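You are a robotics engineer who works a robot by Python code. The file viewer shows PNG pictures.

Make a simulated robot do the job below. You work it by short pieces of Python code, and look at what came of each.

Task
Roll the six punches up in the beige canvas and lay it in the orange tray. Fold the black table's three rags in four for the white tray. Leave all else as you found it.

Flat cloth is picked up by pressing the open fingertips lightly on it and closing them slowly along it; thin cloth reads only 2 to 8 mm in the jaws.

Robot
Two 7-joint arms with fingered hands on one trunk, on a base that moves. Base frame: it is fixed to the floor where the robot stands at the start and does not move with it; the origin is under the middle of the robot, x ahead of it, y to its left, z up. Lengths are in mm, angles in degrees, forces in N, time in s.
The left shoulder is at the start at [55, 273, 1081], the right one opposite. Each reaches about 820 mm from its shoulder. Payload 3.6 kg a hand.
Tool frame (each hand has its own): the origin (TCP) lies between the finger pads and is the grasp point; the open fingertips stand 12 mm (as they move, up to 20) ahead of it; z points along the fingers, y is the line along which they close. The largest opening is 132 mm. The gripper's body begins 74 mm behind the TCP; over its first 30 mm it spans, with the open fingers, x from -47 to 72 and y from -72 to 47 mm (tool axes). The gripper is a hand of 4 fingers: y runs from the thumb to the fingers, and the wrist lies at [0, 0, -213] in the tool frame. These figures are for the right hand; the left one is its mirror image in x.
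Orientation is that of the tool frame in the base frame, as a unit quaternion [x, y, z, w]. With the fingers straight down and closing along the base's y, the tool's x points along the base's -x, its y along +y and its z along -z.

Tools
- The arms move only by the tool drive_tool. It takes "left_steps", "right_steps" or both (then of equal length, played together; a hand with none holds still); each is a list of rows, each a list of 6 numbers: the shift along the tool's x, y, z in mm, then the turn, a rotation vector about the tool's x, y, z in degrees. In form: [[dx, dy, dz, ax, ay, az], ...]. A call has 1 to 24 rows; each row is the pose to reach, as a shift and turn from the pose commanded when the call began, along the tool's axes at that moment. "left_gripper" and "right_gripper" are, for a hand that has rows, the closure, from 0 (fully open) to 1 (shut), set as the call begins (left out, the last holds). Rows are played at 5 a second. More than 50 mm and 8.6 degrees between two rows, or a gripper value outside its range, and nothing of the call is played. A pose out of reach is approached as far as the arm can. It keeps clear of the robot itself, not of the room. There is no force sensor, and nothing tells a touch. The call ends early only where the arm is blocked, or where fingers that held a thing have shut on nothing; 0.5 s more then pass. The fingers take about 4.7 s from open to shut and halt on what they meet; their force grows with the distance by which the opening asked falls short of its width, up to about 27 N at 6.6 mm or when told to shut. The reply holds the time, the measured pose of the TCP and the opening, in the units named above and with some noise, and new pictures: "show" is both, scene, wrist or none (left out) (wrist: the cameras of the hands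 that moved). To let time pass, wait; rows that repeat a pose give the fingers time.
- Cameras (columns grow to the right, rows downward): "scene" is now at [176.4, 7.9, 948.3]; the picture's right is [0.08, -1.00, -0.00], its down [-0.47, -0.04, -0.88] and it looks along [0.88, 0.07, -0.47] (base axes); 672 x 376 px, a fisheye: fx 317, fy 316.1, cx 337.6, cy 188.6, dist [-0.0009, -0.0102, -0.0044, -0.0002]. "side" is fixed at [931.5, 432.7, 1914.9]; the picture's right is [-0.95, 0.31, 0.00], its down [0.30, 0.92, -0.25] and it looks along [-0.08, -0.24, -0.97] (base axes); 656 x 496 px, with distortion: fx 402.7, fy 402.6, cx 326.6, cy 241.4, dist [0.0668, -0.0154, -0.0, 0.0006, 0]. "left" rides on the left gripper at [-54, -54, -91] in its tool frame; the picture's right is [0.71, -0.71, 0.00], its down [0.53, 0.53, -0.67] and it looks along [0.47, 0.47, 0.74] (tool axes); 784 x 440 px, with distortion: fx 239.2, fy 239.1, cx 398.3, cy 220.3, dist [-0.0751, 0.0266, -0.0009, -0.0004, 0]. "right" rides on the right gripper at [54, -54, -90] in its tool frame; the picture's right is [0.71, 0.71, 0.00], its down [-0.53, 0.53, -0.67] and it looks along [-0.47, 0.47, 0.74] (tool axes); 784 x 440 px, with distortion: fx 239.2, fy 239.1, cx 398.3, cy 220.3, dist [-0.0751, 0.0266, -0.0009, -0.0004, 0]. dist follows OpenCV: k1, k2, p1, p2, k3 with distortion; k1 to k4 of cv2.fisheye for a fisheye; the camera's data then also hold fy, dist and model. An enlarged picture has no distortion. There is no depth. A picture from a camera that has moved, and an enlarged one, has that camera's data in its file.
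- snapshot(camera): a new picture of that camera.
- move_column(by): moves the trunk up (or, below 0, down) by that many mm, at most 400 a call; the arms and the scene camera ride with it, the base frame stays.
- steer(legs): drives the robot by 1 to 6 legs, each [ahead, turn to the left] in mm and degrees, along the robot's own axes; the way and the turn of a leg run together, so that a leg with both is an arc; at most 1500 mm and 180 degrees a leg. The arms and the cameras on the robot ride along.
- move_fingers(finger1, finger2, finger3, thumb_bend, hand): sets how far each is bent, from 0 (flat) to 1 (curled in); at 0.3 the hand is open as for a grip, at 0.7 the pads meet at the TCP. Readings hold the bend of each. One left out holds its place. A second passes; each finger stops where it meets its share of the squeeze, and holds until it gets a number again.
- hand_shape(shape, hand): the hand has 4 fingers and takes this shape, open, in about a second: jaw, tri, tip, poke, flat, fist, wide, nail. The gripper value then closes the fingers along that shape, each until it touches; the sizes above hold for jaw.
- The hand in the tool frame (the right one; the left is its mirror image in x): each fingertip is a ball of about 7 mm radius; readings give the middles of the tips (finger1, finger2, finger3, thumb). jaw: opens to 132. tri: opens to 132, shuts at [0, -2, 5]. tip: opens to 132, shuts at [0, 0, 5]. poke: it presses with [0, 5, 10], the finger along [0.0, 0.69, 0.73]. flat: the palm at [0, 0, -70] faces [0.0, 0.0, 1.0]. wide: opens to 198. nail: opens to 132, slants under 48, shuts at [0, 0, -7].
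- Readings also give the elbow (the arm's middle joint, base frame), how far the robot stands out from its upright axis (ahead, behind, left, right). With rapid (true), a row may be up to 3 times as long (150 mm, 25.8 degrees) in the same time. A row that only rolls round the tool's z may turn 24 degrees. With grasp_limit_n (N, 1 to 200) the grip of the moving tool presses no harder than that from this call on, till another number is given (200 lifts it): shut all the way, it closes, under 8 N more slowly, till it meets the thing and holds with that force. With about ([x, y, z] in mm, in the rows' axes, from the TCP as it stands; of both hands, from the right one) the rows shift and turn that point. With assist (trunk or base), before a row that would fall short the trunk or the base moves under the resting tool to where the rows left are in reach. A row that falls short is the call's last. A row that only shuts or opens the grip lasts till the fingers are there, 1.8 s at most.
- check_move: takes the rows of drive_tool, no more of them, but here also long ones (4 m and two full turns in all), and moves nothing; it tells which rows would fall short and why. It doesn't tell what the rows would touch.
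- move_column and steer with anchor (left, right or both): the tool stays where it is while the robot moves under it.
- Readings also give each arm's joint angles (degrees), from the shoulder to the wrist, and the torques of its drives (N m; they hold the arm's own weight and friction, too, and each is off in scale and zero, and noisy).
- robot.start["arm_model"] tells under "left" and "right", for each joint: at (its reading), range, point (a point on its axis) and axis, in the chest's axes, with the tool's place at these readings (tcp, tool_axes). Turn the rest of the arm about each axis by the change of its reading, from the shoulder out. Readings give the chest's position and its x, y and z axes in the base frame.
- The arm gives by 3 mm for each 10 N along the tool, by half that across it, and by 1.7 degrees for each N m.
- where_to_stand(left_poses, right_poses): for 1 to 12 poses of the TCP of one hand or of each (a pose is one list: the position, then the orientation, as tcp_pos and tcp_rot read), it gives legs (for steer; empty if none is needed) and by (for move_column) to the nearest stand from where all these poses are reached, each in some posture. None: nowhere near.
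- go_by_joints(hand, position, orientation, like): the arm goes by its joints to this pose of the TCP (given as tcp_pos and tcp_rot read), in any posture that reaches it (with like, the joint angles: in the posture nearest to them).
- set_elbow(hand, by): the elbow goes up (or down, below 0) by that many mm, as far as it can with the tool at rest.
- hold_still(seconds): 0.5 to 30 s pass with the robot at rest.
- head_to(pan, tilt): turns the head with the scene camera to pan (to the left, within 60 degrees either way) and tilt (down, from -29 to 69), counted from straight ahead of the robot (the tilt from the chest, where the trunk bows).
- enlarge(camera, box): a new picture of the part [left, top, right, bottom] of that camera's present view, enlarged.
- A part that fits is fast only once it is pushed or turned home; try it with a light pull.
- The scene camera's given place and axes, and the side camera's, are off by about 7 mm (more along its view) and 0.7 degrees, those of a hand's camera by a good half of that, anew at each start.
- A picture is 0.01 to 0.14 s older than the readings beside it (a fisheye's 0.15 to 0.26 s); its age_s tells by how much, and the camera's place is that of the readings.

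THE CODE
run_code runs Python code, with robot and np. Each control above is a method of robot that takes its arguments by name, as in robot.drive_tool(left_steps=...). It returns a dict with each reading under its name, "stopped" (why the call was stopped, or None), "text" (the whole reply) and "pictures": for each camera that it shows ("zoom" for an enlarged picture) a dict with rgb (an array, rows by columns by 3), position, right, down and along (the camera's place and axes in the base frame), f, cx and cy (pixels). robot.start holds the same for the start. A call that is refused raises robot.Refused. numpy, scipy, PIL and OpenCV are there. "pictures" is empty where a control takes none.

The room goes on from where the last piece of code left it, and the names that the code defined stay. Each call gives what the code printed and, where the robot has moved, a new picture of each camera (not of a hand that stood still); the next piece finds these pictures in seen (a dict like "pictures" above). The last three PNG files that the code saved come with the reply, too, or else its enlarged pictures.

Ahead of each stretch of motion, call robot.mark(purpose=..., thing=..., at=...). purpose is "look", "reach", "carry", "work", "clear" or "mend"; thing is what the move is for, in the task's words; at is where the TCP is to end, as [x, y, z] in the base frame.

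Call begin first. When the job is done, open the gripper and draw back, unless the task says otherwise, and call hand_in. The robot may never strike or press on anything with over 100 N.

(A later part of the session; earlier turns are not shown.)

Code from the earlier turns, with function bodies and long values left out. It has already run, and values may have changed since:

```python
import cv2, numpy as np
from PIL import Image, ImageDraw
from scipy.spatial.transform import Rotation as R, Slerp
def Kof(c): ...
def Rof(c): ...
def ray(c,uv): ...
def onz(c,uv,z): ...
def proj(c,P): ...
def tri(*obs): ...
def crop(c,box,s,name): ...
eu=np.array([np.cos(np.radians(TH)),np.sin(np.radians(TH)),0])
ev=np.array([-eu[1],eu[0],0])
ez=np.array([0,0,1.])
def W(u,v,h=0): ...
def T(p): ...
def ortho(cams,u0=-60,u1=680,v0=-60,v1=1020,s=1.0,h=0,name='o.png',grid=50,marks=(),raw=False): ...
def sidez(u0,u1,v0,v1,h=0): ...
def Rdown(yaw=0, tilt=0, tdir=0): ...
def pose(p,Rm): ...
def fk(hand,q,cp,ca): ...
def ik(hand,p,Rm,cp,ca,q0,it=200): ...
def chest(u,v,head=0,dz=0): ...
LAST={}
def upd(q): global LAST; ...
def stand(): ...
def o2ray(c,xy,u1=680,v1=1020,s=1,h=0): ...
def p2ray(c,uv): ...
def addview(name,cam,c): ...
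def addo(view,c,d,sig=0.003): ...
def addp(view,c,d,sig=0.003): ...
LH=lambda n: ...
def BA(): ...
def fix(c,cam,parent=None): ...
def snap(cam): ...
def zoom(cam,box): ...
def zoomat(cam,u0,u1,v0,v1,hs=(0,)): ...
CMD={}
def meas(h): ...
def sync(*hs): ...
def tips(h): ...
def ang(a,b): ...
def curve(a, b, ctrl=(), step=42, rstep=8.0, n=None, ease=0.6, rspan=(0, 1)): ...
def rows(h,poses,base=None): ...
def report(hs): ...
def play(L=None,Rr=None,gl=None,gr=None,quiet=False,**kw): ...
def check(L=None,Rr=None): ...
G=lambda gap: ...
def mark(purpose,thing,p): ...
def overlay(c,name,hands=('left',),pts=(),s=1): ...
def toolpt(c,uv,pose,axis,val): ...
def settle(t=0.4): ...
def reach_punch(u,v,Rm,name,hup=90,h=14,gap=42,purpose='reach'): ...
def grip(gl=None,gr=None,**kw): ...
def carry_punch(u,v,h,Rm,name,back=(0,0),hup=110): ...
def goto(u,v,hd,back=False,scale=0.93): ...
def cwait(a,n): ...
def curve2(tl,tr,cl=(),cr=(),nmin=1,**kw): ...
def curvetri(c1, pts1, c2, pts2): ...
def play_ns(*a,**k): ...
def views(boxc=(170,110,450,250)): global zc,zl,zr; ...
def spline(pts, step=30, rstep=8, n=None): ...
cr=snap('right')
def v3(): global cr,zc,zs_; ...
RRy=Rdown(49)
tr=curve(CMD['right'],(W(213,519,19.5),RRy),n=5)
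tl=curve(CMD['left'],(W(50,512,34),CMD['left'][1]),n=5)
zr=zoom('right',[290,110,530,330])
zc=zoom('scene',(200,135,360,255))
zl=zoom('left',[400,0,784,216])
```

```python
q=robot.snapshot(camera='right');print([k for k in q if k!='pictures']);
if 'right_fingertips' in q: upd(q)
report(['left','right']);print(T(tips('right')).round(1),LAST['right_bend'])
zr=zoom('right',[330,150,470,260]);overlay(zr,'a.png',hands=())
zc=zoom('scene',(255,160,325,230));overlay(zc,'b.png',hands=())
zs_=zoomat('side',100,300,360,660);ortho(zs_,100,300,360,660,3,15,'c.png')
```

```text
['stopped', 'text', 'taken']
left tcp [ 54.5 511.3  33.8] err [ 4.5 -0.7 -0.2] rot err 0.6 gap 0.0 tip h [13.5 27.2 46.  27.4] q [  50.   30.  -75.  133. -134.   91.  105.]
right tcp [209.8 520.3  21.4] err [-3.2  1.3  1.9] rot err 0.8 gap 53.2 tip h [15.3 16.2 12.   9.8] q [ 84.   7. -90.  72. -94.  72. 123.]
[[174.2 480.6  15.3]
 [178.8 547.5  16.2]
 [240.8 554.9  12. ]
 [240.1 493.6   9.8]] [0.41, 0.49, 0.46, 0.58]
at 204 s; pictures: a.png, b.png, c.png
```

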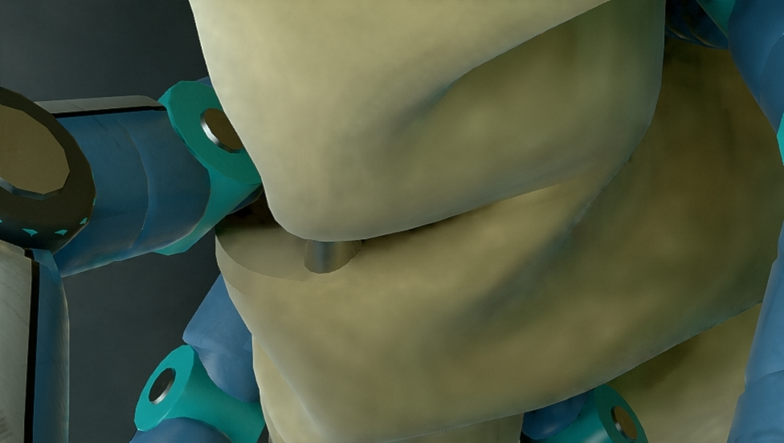

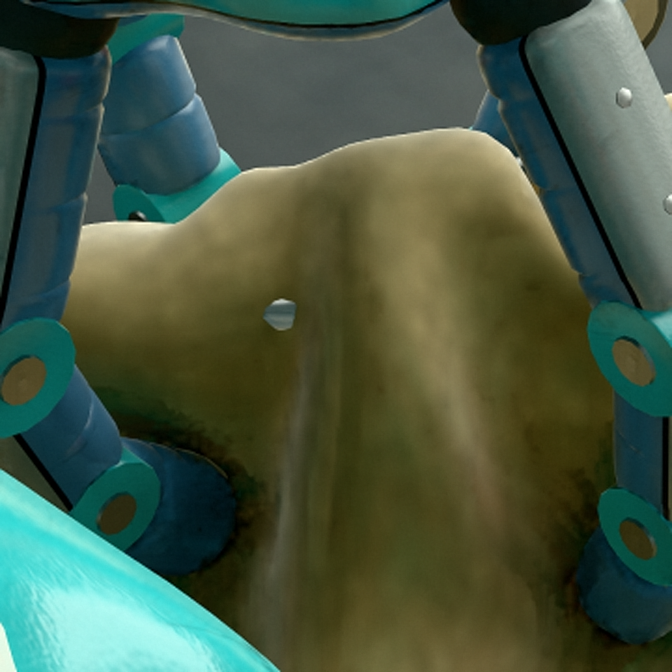

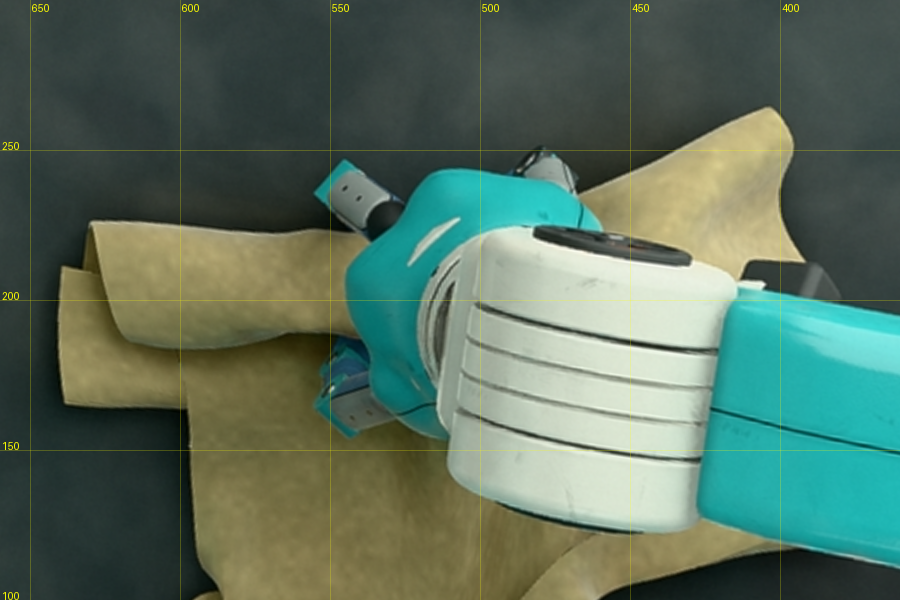

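```python
RLp=Rdown(120)
p1=(W(62,512,37),CMD['left'][1])
tl=curve(CMD['left'],p1,n=4)
t2=curve(p1,(W(150,715,150),RLp),ctrl=[W(64,515,120),W(90,600,160)],step=36)
check(tl+t2)
mark('clear','beige canvas',W(150,715,150))
play_ns(tl,gl=G(56))
play_ns(t2)
report(['right']);print(T(tips('right')).round(1),LAST['right_bend'],LAST['right_joint torques'])
def v4(box=(100,330,380,660),hs=(0,60)):
    global cr,zc,zl
    cr=snap('right');overlay(cr,'a.png',hands=(),s=2)
    zc=zoomat('scene',*box,hs=hs);overlay(zc,'b.png',hands=())
    zl=zoomat('left',*box,hs=hs);overlay(zl,'c.png',hands=())
v4((60,290,370,650))
```

```text
every row is in reach
left fingertips at the last pose, as now bent (base frame): [[690.0, 548.0, 991.0], [709.0, 475.0, 989.0], [737.0, 405.0, 991.0], [717.0, 478.0, 988.0]]
left tcp [ 62.  511.6  37.1] err [ 0.  -0.4  0.1] rot err 0.1 gap 58.4 tip h [24.7 28.5 65.7 35.5] q [  51.   31.  -74.  132. -132.   90.  104.]
left tcp [150.4 714.5 149. ] err [ 0.4 -0.5 -1. ] rot err 0.3 gap 57.6 tip h [157.5 144.  157.4 144.2] q [ 55.  64. -49. 130. -96.  98. 104.]
right tcp [212.4 519.7  20.2] err [-0.6  0.7  0.7] rot err 0.6 gap 28.8 tip h [14.  16.2 14.2 14.2] q [ 84.   7. -90.  72. -94.  72. 122.]
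[[187.7 490.5  14. ]
 [191.2 538.   16.2]
 [226.5 536.   14.2]
 [228.4 505.8  14.2]] [0.51, 0.57, 0.6, 0.62] [13.98, 4.21, 3.69, -1.27, -0.48, -0.26, 0.13]
at 208 s; pictures: scene, right, left, side, a.png, b.png, c.png
```

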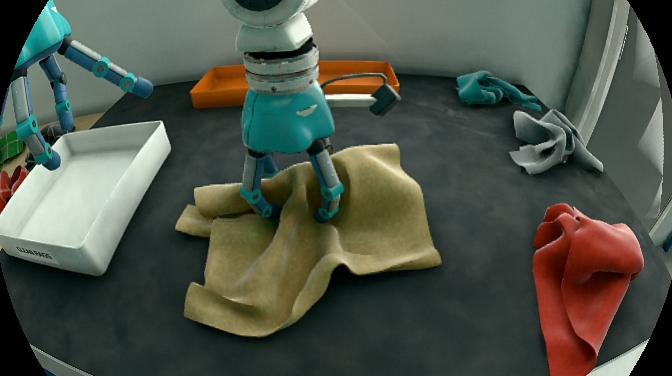

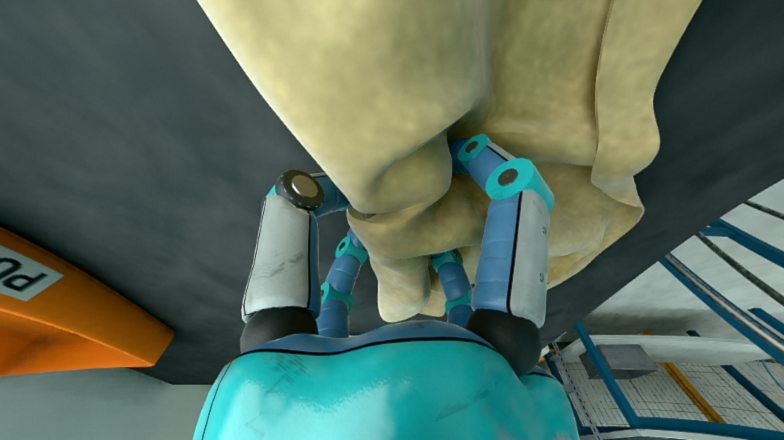

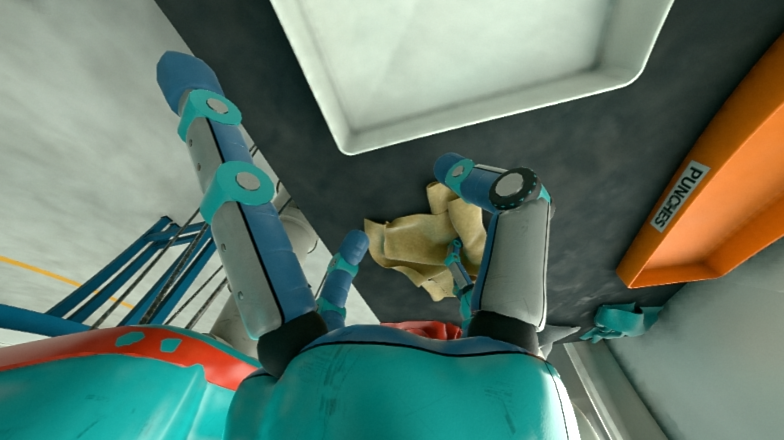

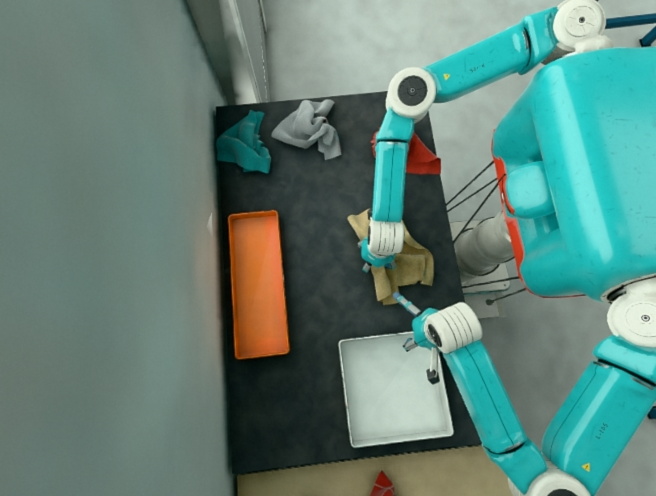

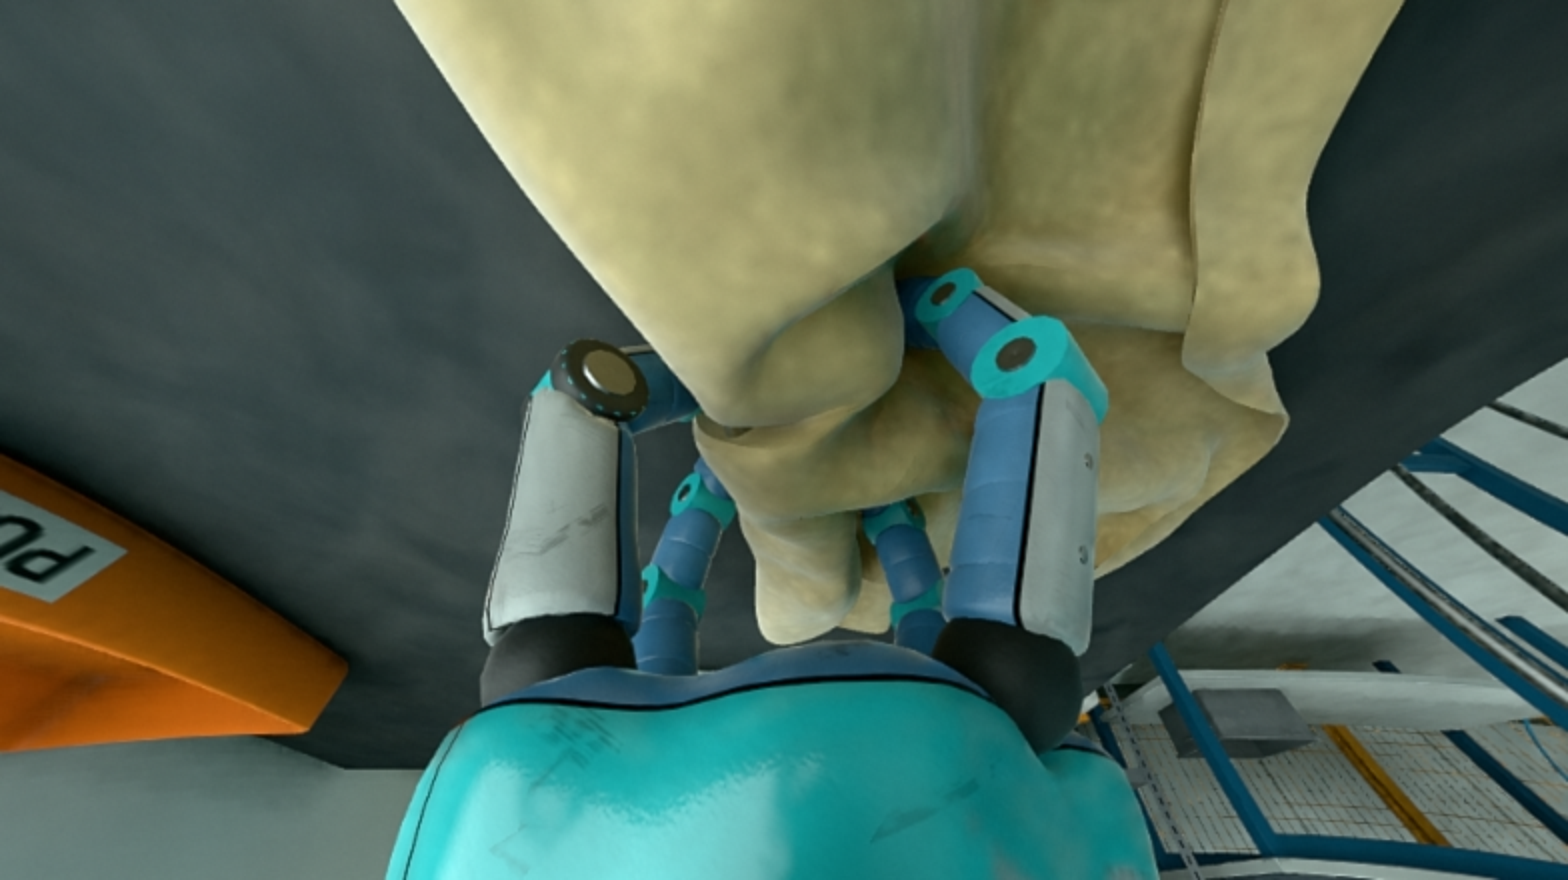

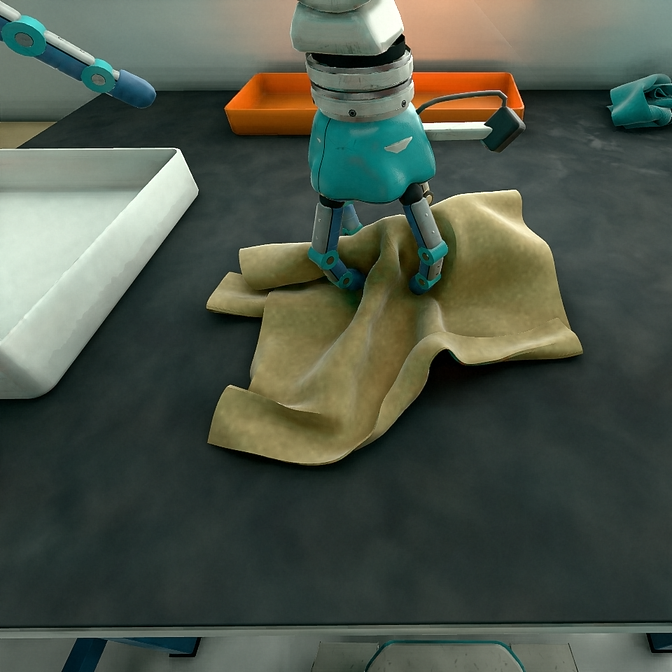

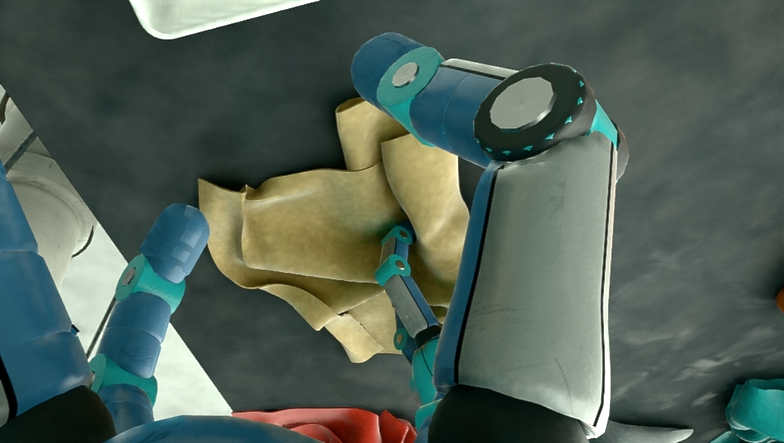

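```python
def rollpose(a,du=0,dh=0,dv=0,base=None,piv=(214,520,8)):
    p0,R0=base or B0
    Rt=R.from_rotvec(np.radians(a)*ev)   # +a: top goes forward
    P=W(*piv)
    return (P+Rt.apply(p0-P)+du*eu+dh*ez+dv*ev,Rt*R0)
B0=CMD['right']
print(T(rollpose(40)[0]),rollpose(40)[1].apply([0,0,1])@eu)
path=[rollpose(a,du=a*0.25,dh=a*0.27) for a in np.linspace(0,40,7)[1:]]
p2=[rollpose(40+40*s,du=10+60*s,dh=11+100*s) for s in np.linspace(0,1,7)[1:]]
p3=[rollpose(80-40*s,du=70-130*s,dh=111-100*s) for s in np.linspace(0,1,7)[1:]]
check(Rr=path+p2+p3)
cp=np.array(LAST['chest position']);ca=LAST['chest axes'];q0=LAST['right_joint angles']
for p in [path[-1],p2[-1],p3[-1]]:
    q0,e=ik('right',p[0],p[1],cp,ca,q0);t,Rt,pts,axs=fk('right',q0,cp,ca);print(q0.round(0),e,'wrist',T(pts[5]),'elbow',T(pts[3]))
```

```text
[220.6 519.   17.5] -0.6427876096865393
right hand would fall short: row 4, 5, 6, 7, 8, 9, 10, 11, 12, 13, 14, 15, 16, 17, 18 (row 4: the arm would meet the robot's body; short by 2.0 mm and 4.0 degrees; the last pose is in reach with the trunk moved by -150.0 mm; with assist the robot looks for a place from which the rows are in reach)
right fingertips at the last pose, as now bent (base frame): [[655.0, 260.0, 886.0], [669.0, 305.0, 885.0], [694.0, 298.0, 861.0], [689.0, 268.0, 860.0]]
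[ 81. -11. -82.  14. -67.  98.  80.] 35.15477161071116 wrist [330.  492.9 211. ] elbow [ 99.1 339.4 294.1]
[ 82.  -2. -78.  14. -41. 110.  92.] 140.68673624944424 wrist [381.1 414.9 245.8] elbow [124.6 298.3 312.4]
[ 81.  -9. -91.  27. -56.  97.  88.] 0.2933720013512613 wrist [297.8 519.2 191.2] elbow [103.8 328.1 289.5]
at 208 s; pictures: scene, side
```

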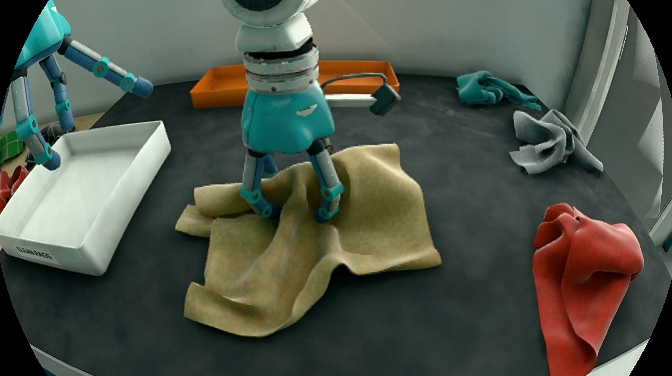

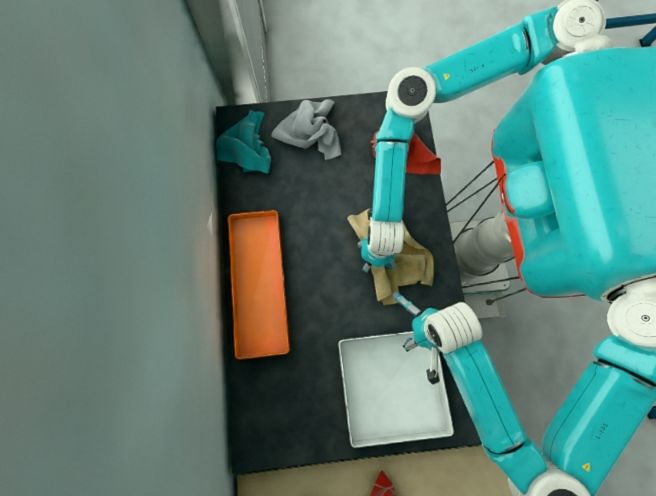

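```python
tq0=np.array(LAST['right_joint torques'])
mark('work','canvas roll',rollpose(22,du=2,dh=24,dv=-6)[0])
upd(robot.move_fingers(finger1=0.7,finger2=0.7,finger3=0.7,thumb_bend=0.7,hand='right'))
print(T(tips('right')).round(1),LAST['right_bend'])
path=[rollpose(22*s,du=2*s,dh=24*s**1.6,dv=-6*s*s) for s in np.linspace(0,1,9)[1:]]
check(Rr=path)
play_ns(Rr=path)
print(T(tips('right')).round(1),LAST['right_bend'],LAST['right_joint torques'],tq0)
v4((60,290,370,650))
```

```text
[[184.8 485.6  12.4]
 [186.6 541.1  12.7]
 [221.1 527.1  17.1]
 [220.  511.7  17.4]] [0.47, 0.51, 0.66, 0.7]
every row is in reach
right fingertips at the last pose, as now bent (base frame): [[704.0, 239.0, 889.0], [716.0, 293.0, 888.0], [746.0, 272.0, 880.0], [742.0, 259.0, 881.0]]
right tcp [219.9 513.7  42.3] err [ 0.5  0.7 -0.7] rot err 0.3 gap 12.0 tip h [37.1 38.6 31.3 32.9] q [ 82.  -0. -82.  43. -76.  88.  97.]
[[200.2 494.8  37.1]
 [194.7 532.2  38.6]
 [225.  523.1  31.3]
 [224.5 506.1  32.9]] [0.57, 0.54, 0.65, 0.69] [17.3, 3.54, 4.47, -0.6, 0.61, 0.24, 0.12] [14.   4.2  3.7 -1.3 -0.5 -0.3  0.1]
at 212 s; pictures: scene, right, side, a.png, b.png, c.png
```

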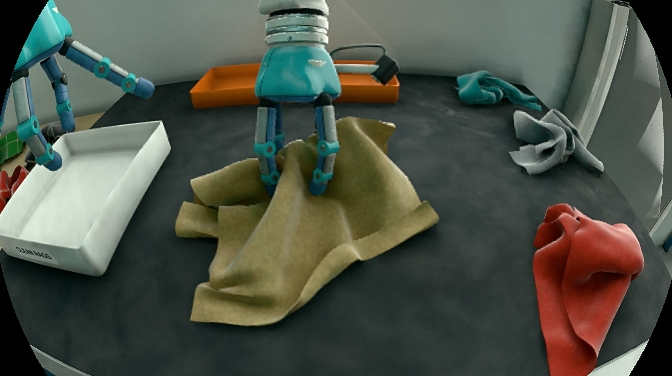

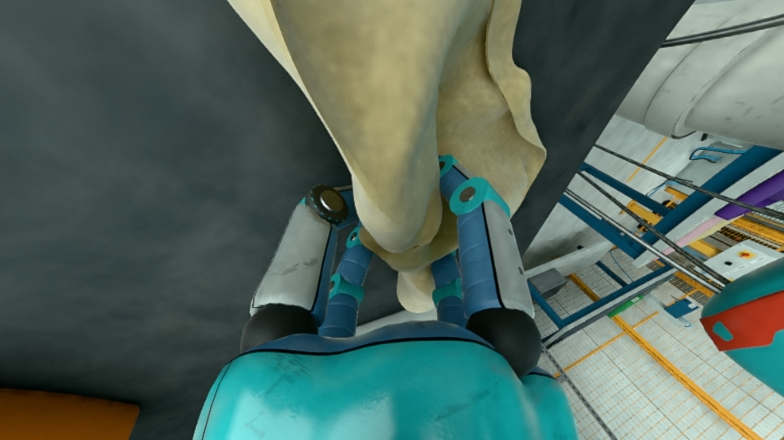

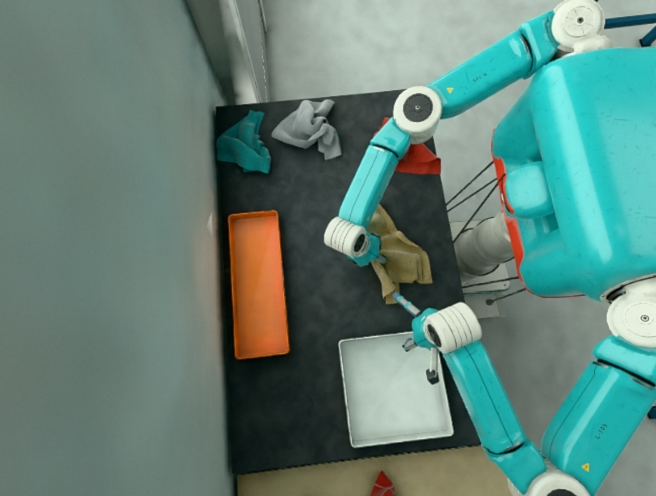

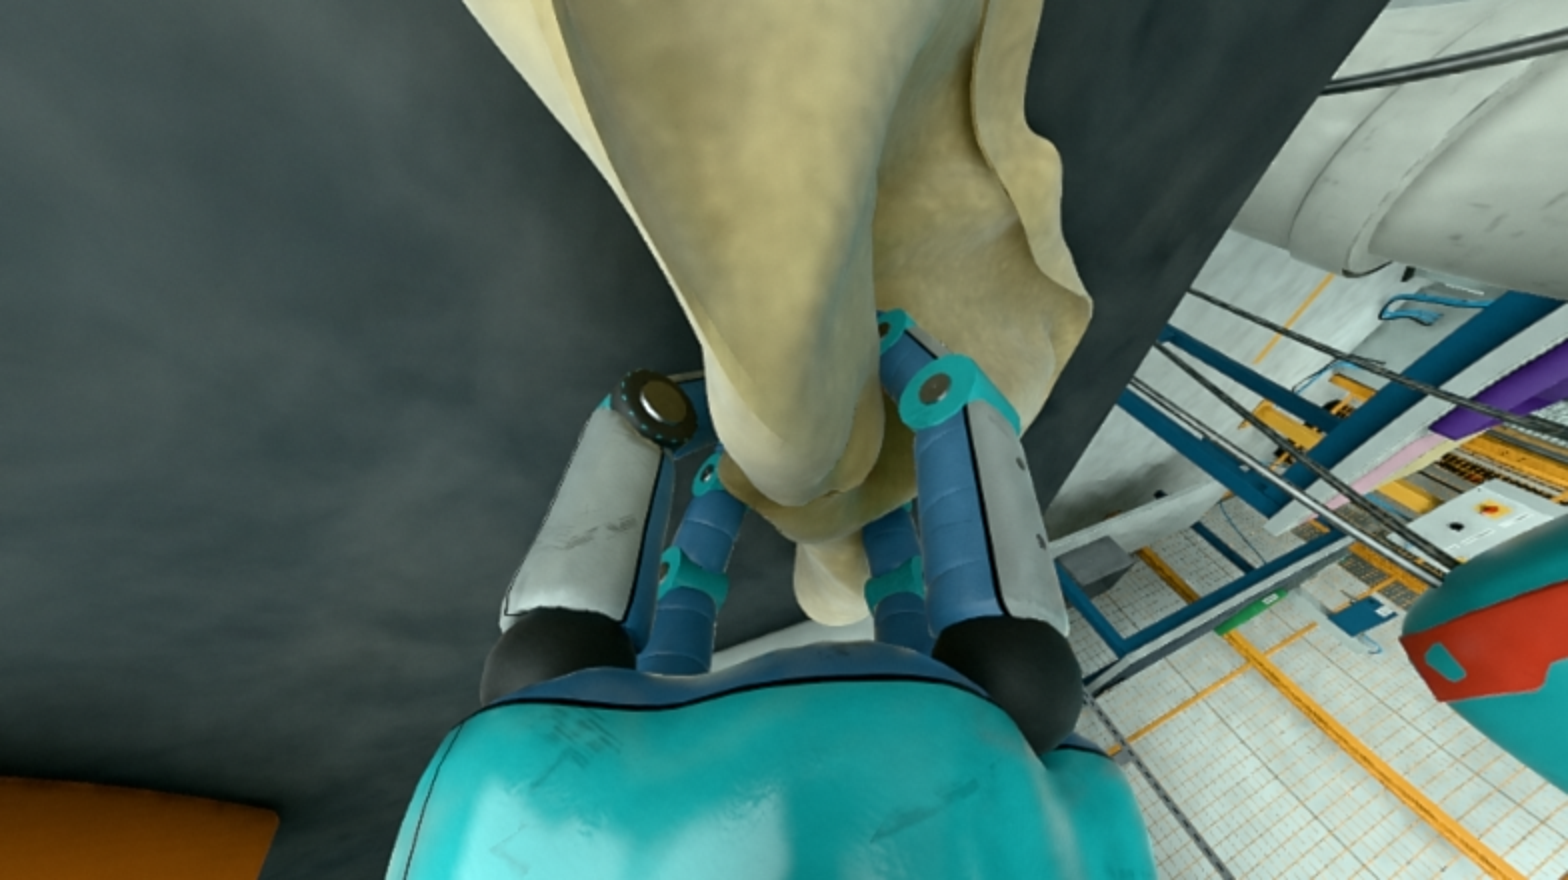

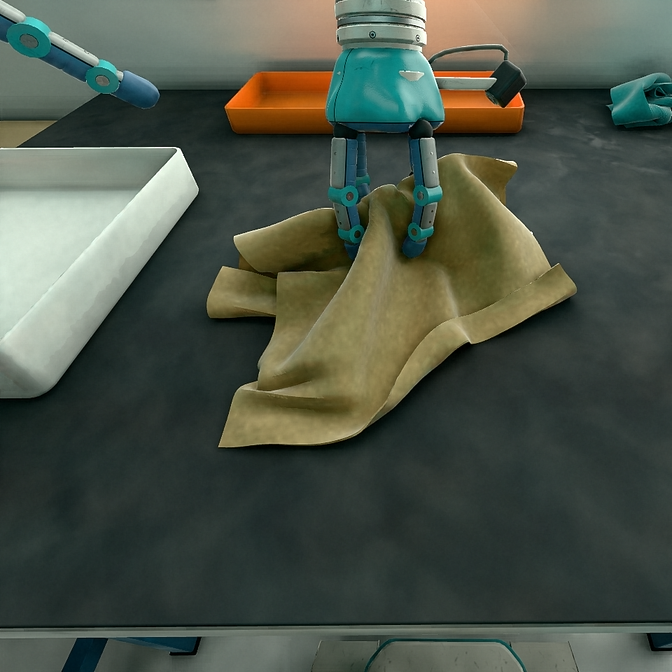

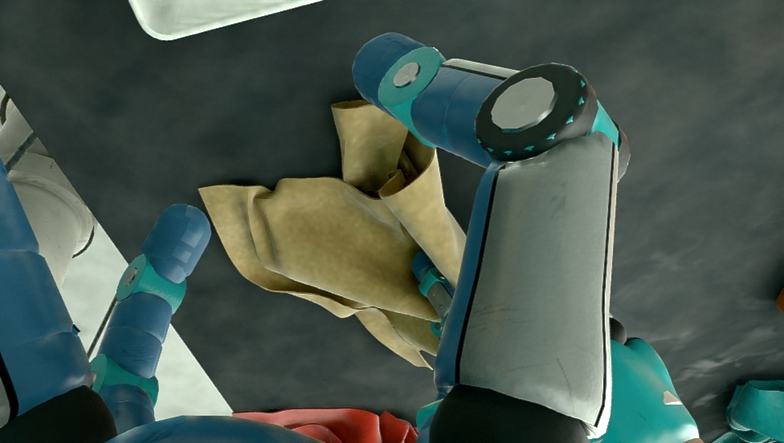

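```python
zl=zoom('left',[410,165,500,255]);Image.fromarray(zl['rgb']).save('a.png')
zc=zoom('scene',(165,130,300,265));overlay(zc,'b.png',hands=())
zs_=zoomat('side',40,330,360,660);ortho(zs_,40,330,360,660,3,15,'c.png')
```

```text
at 212 s; pictures: a.png, b.png, c.png
```

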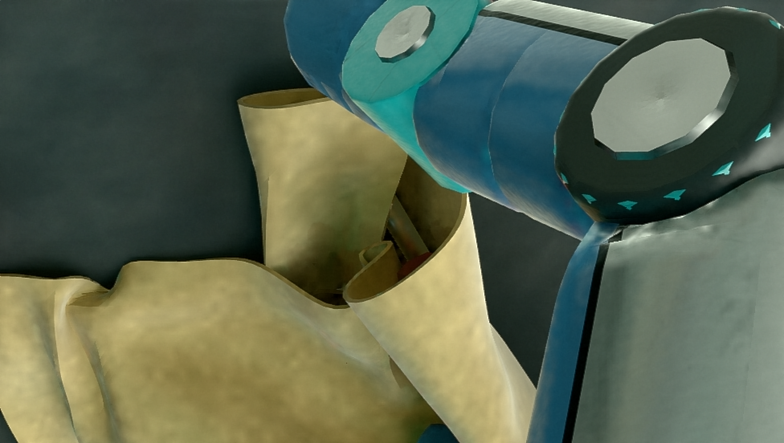

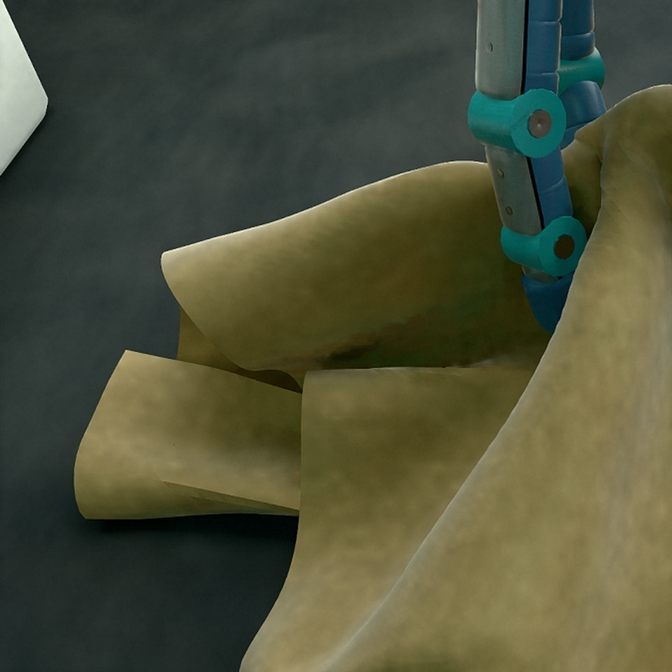

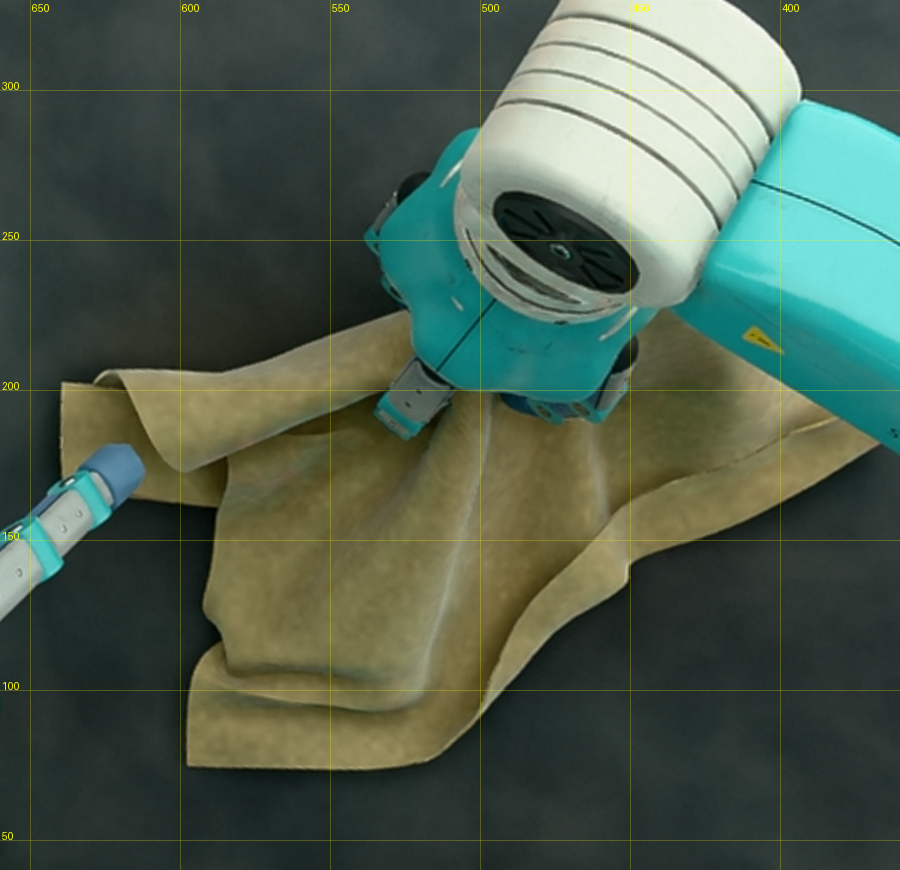

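```python
p0,R0=CMD['right']
tgt=(p0+20*ez-10*eu,R0)
mark('work','canvas roll',tgt[0])
play_ns(Rr=curve(CMD['right'],tgt,n=6))
print(T(tips('right')).round(1),LAST['right_bend'],LAST['right_joint torques'])
zl=zoom('left',[390,165,500,275]);Image.fromarray(zl['rgb']).save('a.png')
zc=zoomat('scene',60,290,370,650,hs=(0,70));overlay(zc,'b.png',hands=())
zs_=zoomat('side',40,330,360,660);ortho(zs_,40,330,360,660,3,15,'c.png')
```

```text
right tcp [210.7 513.8  63. ] err [ 1.3  0.8 -0. ] rot err 0.1 gap 11.2 tip h [59.2 59.1 51.8 53.6] q [ 84.   3. -81.  50. -75.  89. 102.]
[[191.7 496.4  59.2]
 [185.4 532.3  59.1]
 [216.1 523.4  51.8]
 [215.3 506.1  53.6]] [0.58, 0.54, 0.65, 0.69] [17.61, 4.05, 5.3, -0.36, 0.64, 0.28, 0.19]
at 214 s; pictures: scene, right, side, a.png, b.png, c.png
```

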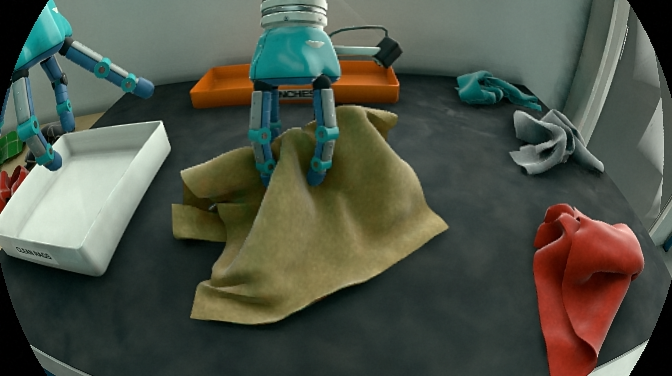

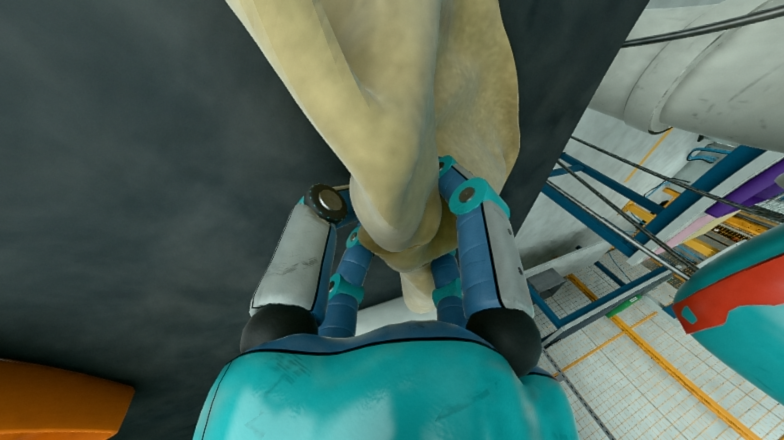

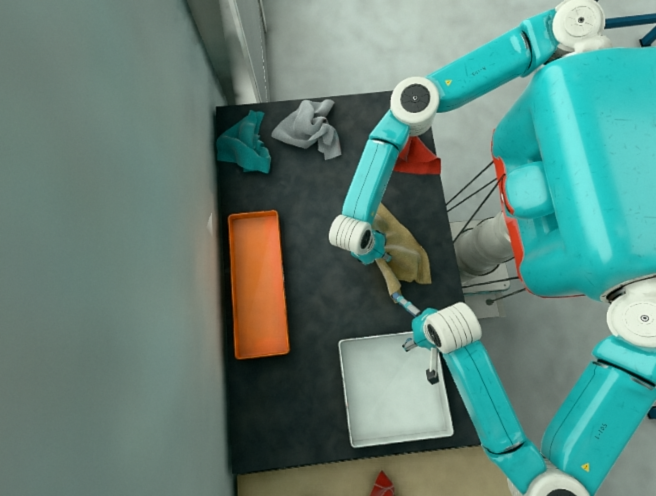

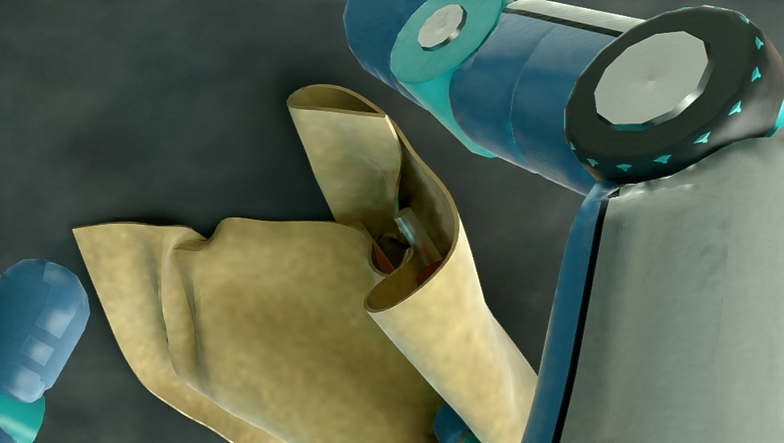

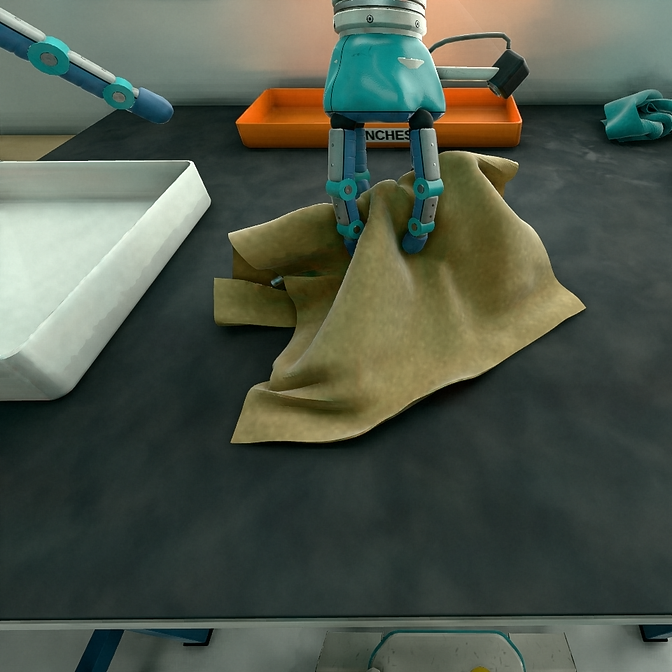

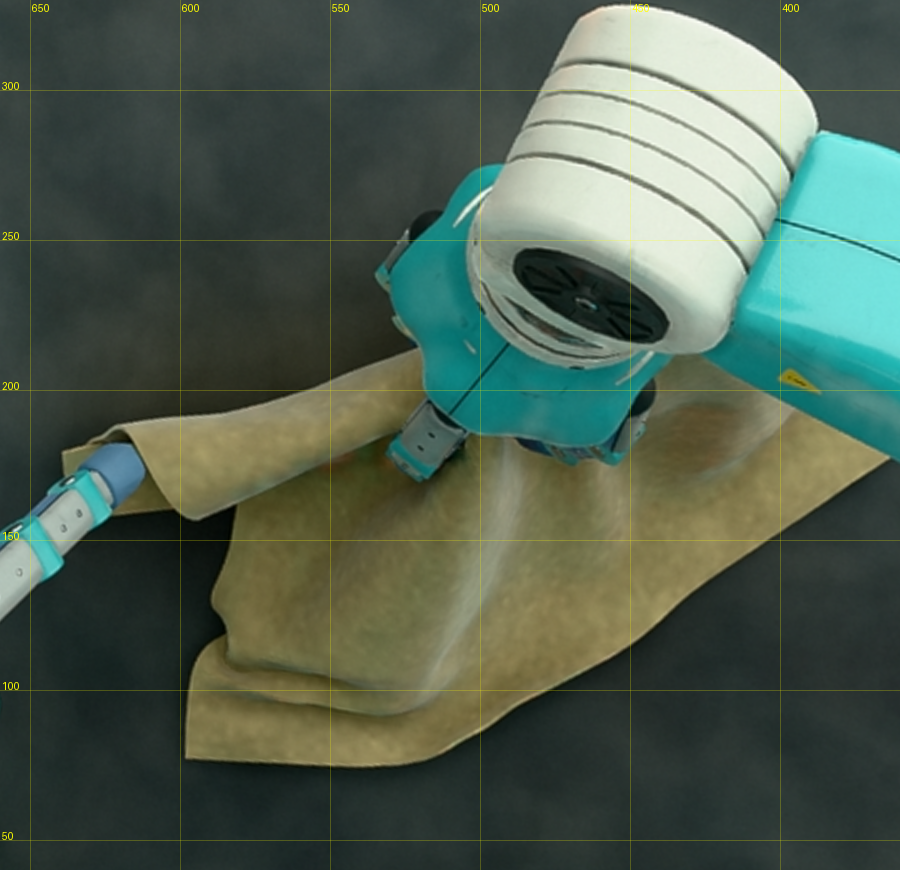

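```python
P,e=tri((zl,(402,214)),(zc,(274,283)));print('pin tip',T(P),e)
P,e=tri((zl,(289,103)),(zc,(215,324)));print('flap fold left',T(P),e)
P,e=tri((zl,(386,116)),(zc,(215,279)));print('flap edge left',T(P),e)
P,e=tri((zl,(73,229)),(zc,(231,442)));print('tail corner left',T(P),e)
z2=zoom('left',[425,195,475,255]);Image.fromarray(np.clip(255*(z2['rgb']/255.)**0.6,0,255).astype(np.uint8)).save('a.png')
z3=zoom('scene',(185,175,255,235));Image.fromarray(np.clip(255*(z3['rgb']/255.)**0.6,0,255).astype(np.uint8)).save('b.png')
z4=zoom('right',[300,0,560,330]);Image.fromarray(z4['rgb']).save('c.png')
```

```text
pin tip [180.3 593.9  29.8] [0.2, 0.2]
flap fold left [153.9 632.3  15.2] [0.9, 0.9]
flap edge left [179.8 635.6  35.4] [0.6, 0.6]
tail corner left [ 72.9 593.    5.6] [0.3, 0.3]
at 214 s; pictures: a.png, b.png, c.png
```

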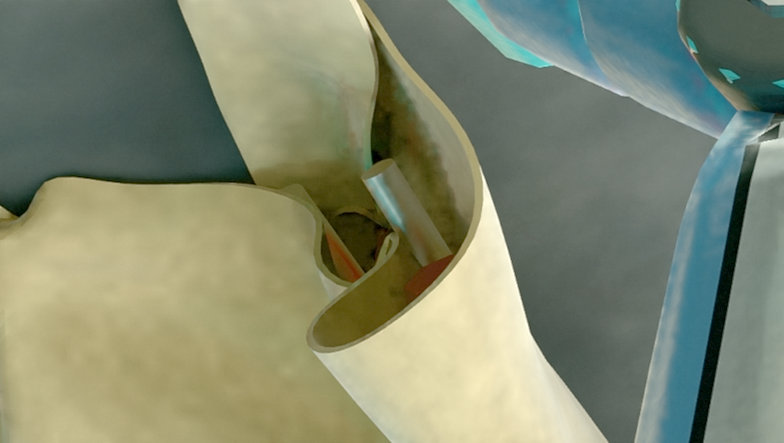

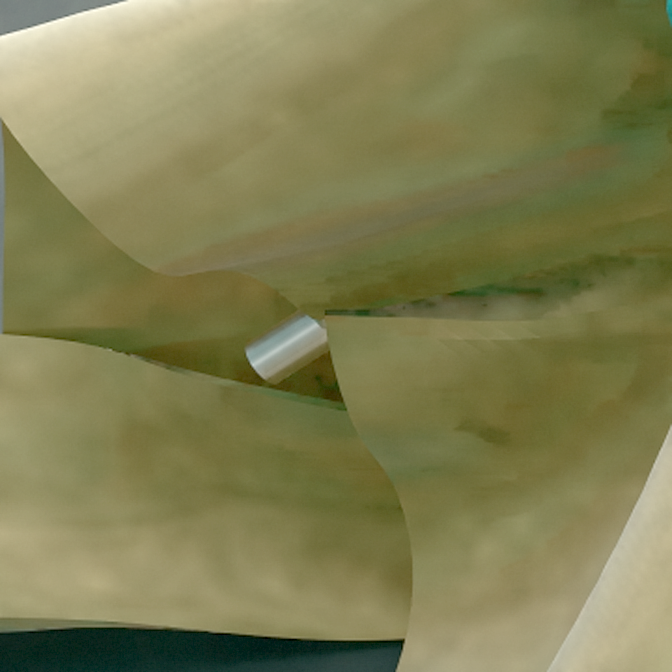

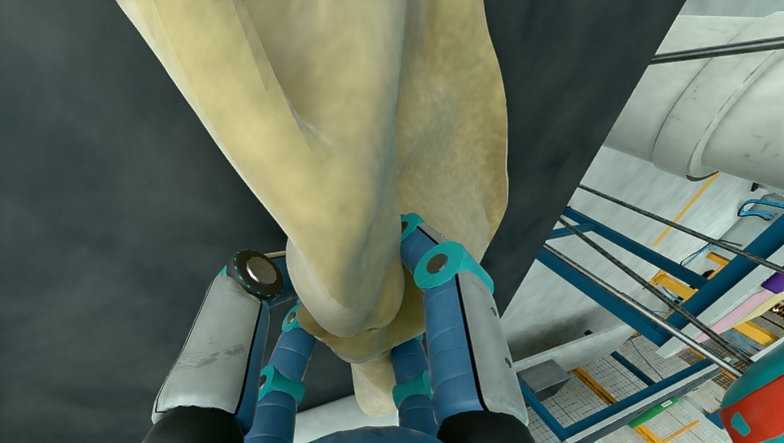

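```python
def Rr_(yaw,fwd,side=0): return R.from_rotvec(np.radians(fwd)*ev)*Rdown(yaw,side,90)
tR=(W(222,488,150),Rr_(37,30,10))
tL=(W(310,700,125),Rdown(105,32,-120))
tl,tr=curve2(tL,tR,cr=[W(215,510,110)],step=13,rstep=4)
print(len(tl));check(tl,tr)
mark('work','canvas roll',tR[0])
play_ns(tl,tr,gl=G(120))
print(T(tips('right')).round(1),LAST['right_bend'],LAST['right_joint torques'])
zl=zoomat('left',150,260,380,640,hs=(20,190));Image.fromarray(zl['rgb']).save('a.png')
zc=zoomat('scene',100,290,350,650,hs=(0,190));overlay(zc,'b.png',hands=())
zs_=zoomat('side',40,330,330,660);ortho(zs_,40,330,330,660,2.5,100,'c.png')
```

```text
14
every row is in reach
left fingertips at the last pose, as now bent (base frame): [[858.0, 521.0, 942.0], [833.0, 428.0, 979.0], [882.0, 345.0, 1013.0], [897.0, 426.0, 953.0]]
right fingertips at the last pose, as now bent (base frame): [[713.0, 232.0, 995.0], [724.0, 269.0, 997.0], [745.0, 248.0, 985.0], [738.0, 232.0, 985.0]]
left tcp [311.2 699.7 123.4] err [ 1.2 -0.3 -1.6] rot err 0.2 gap 120.0 tip h [ 94.9 144.9 166.   93.7] q [ 59.  46. -45.  68. -79.  96.  46.]
right tcp [222.7 488.4 150. ] err [0.7 0.4 0. ] rot err 0.5 gap 10.4 tip h [148.3 151.3 138.5 139.7] q [ 85.  14. -73.  57. -64.  94. 114.]
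[[201.5 476.7 148.3]
 [202.9 512.9 151.3]
 [228.7 497.2 138.5]
 [224.5 480.4 139.7]] [0.58, 0.54, 0.65, 0.69] [18.6, 4.56, 6.02, -0.33, 1.06, 0.16, 0.15]
at 219 s; pictures: scene, right, left, side, a.png, b.png, c.png
```

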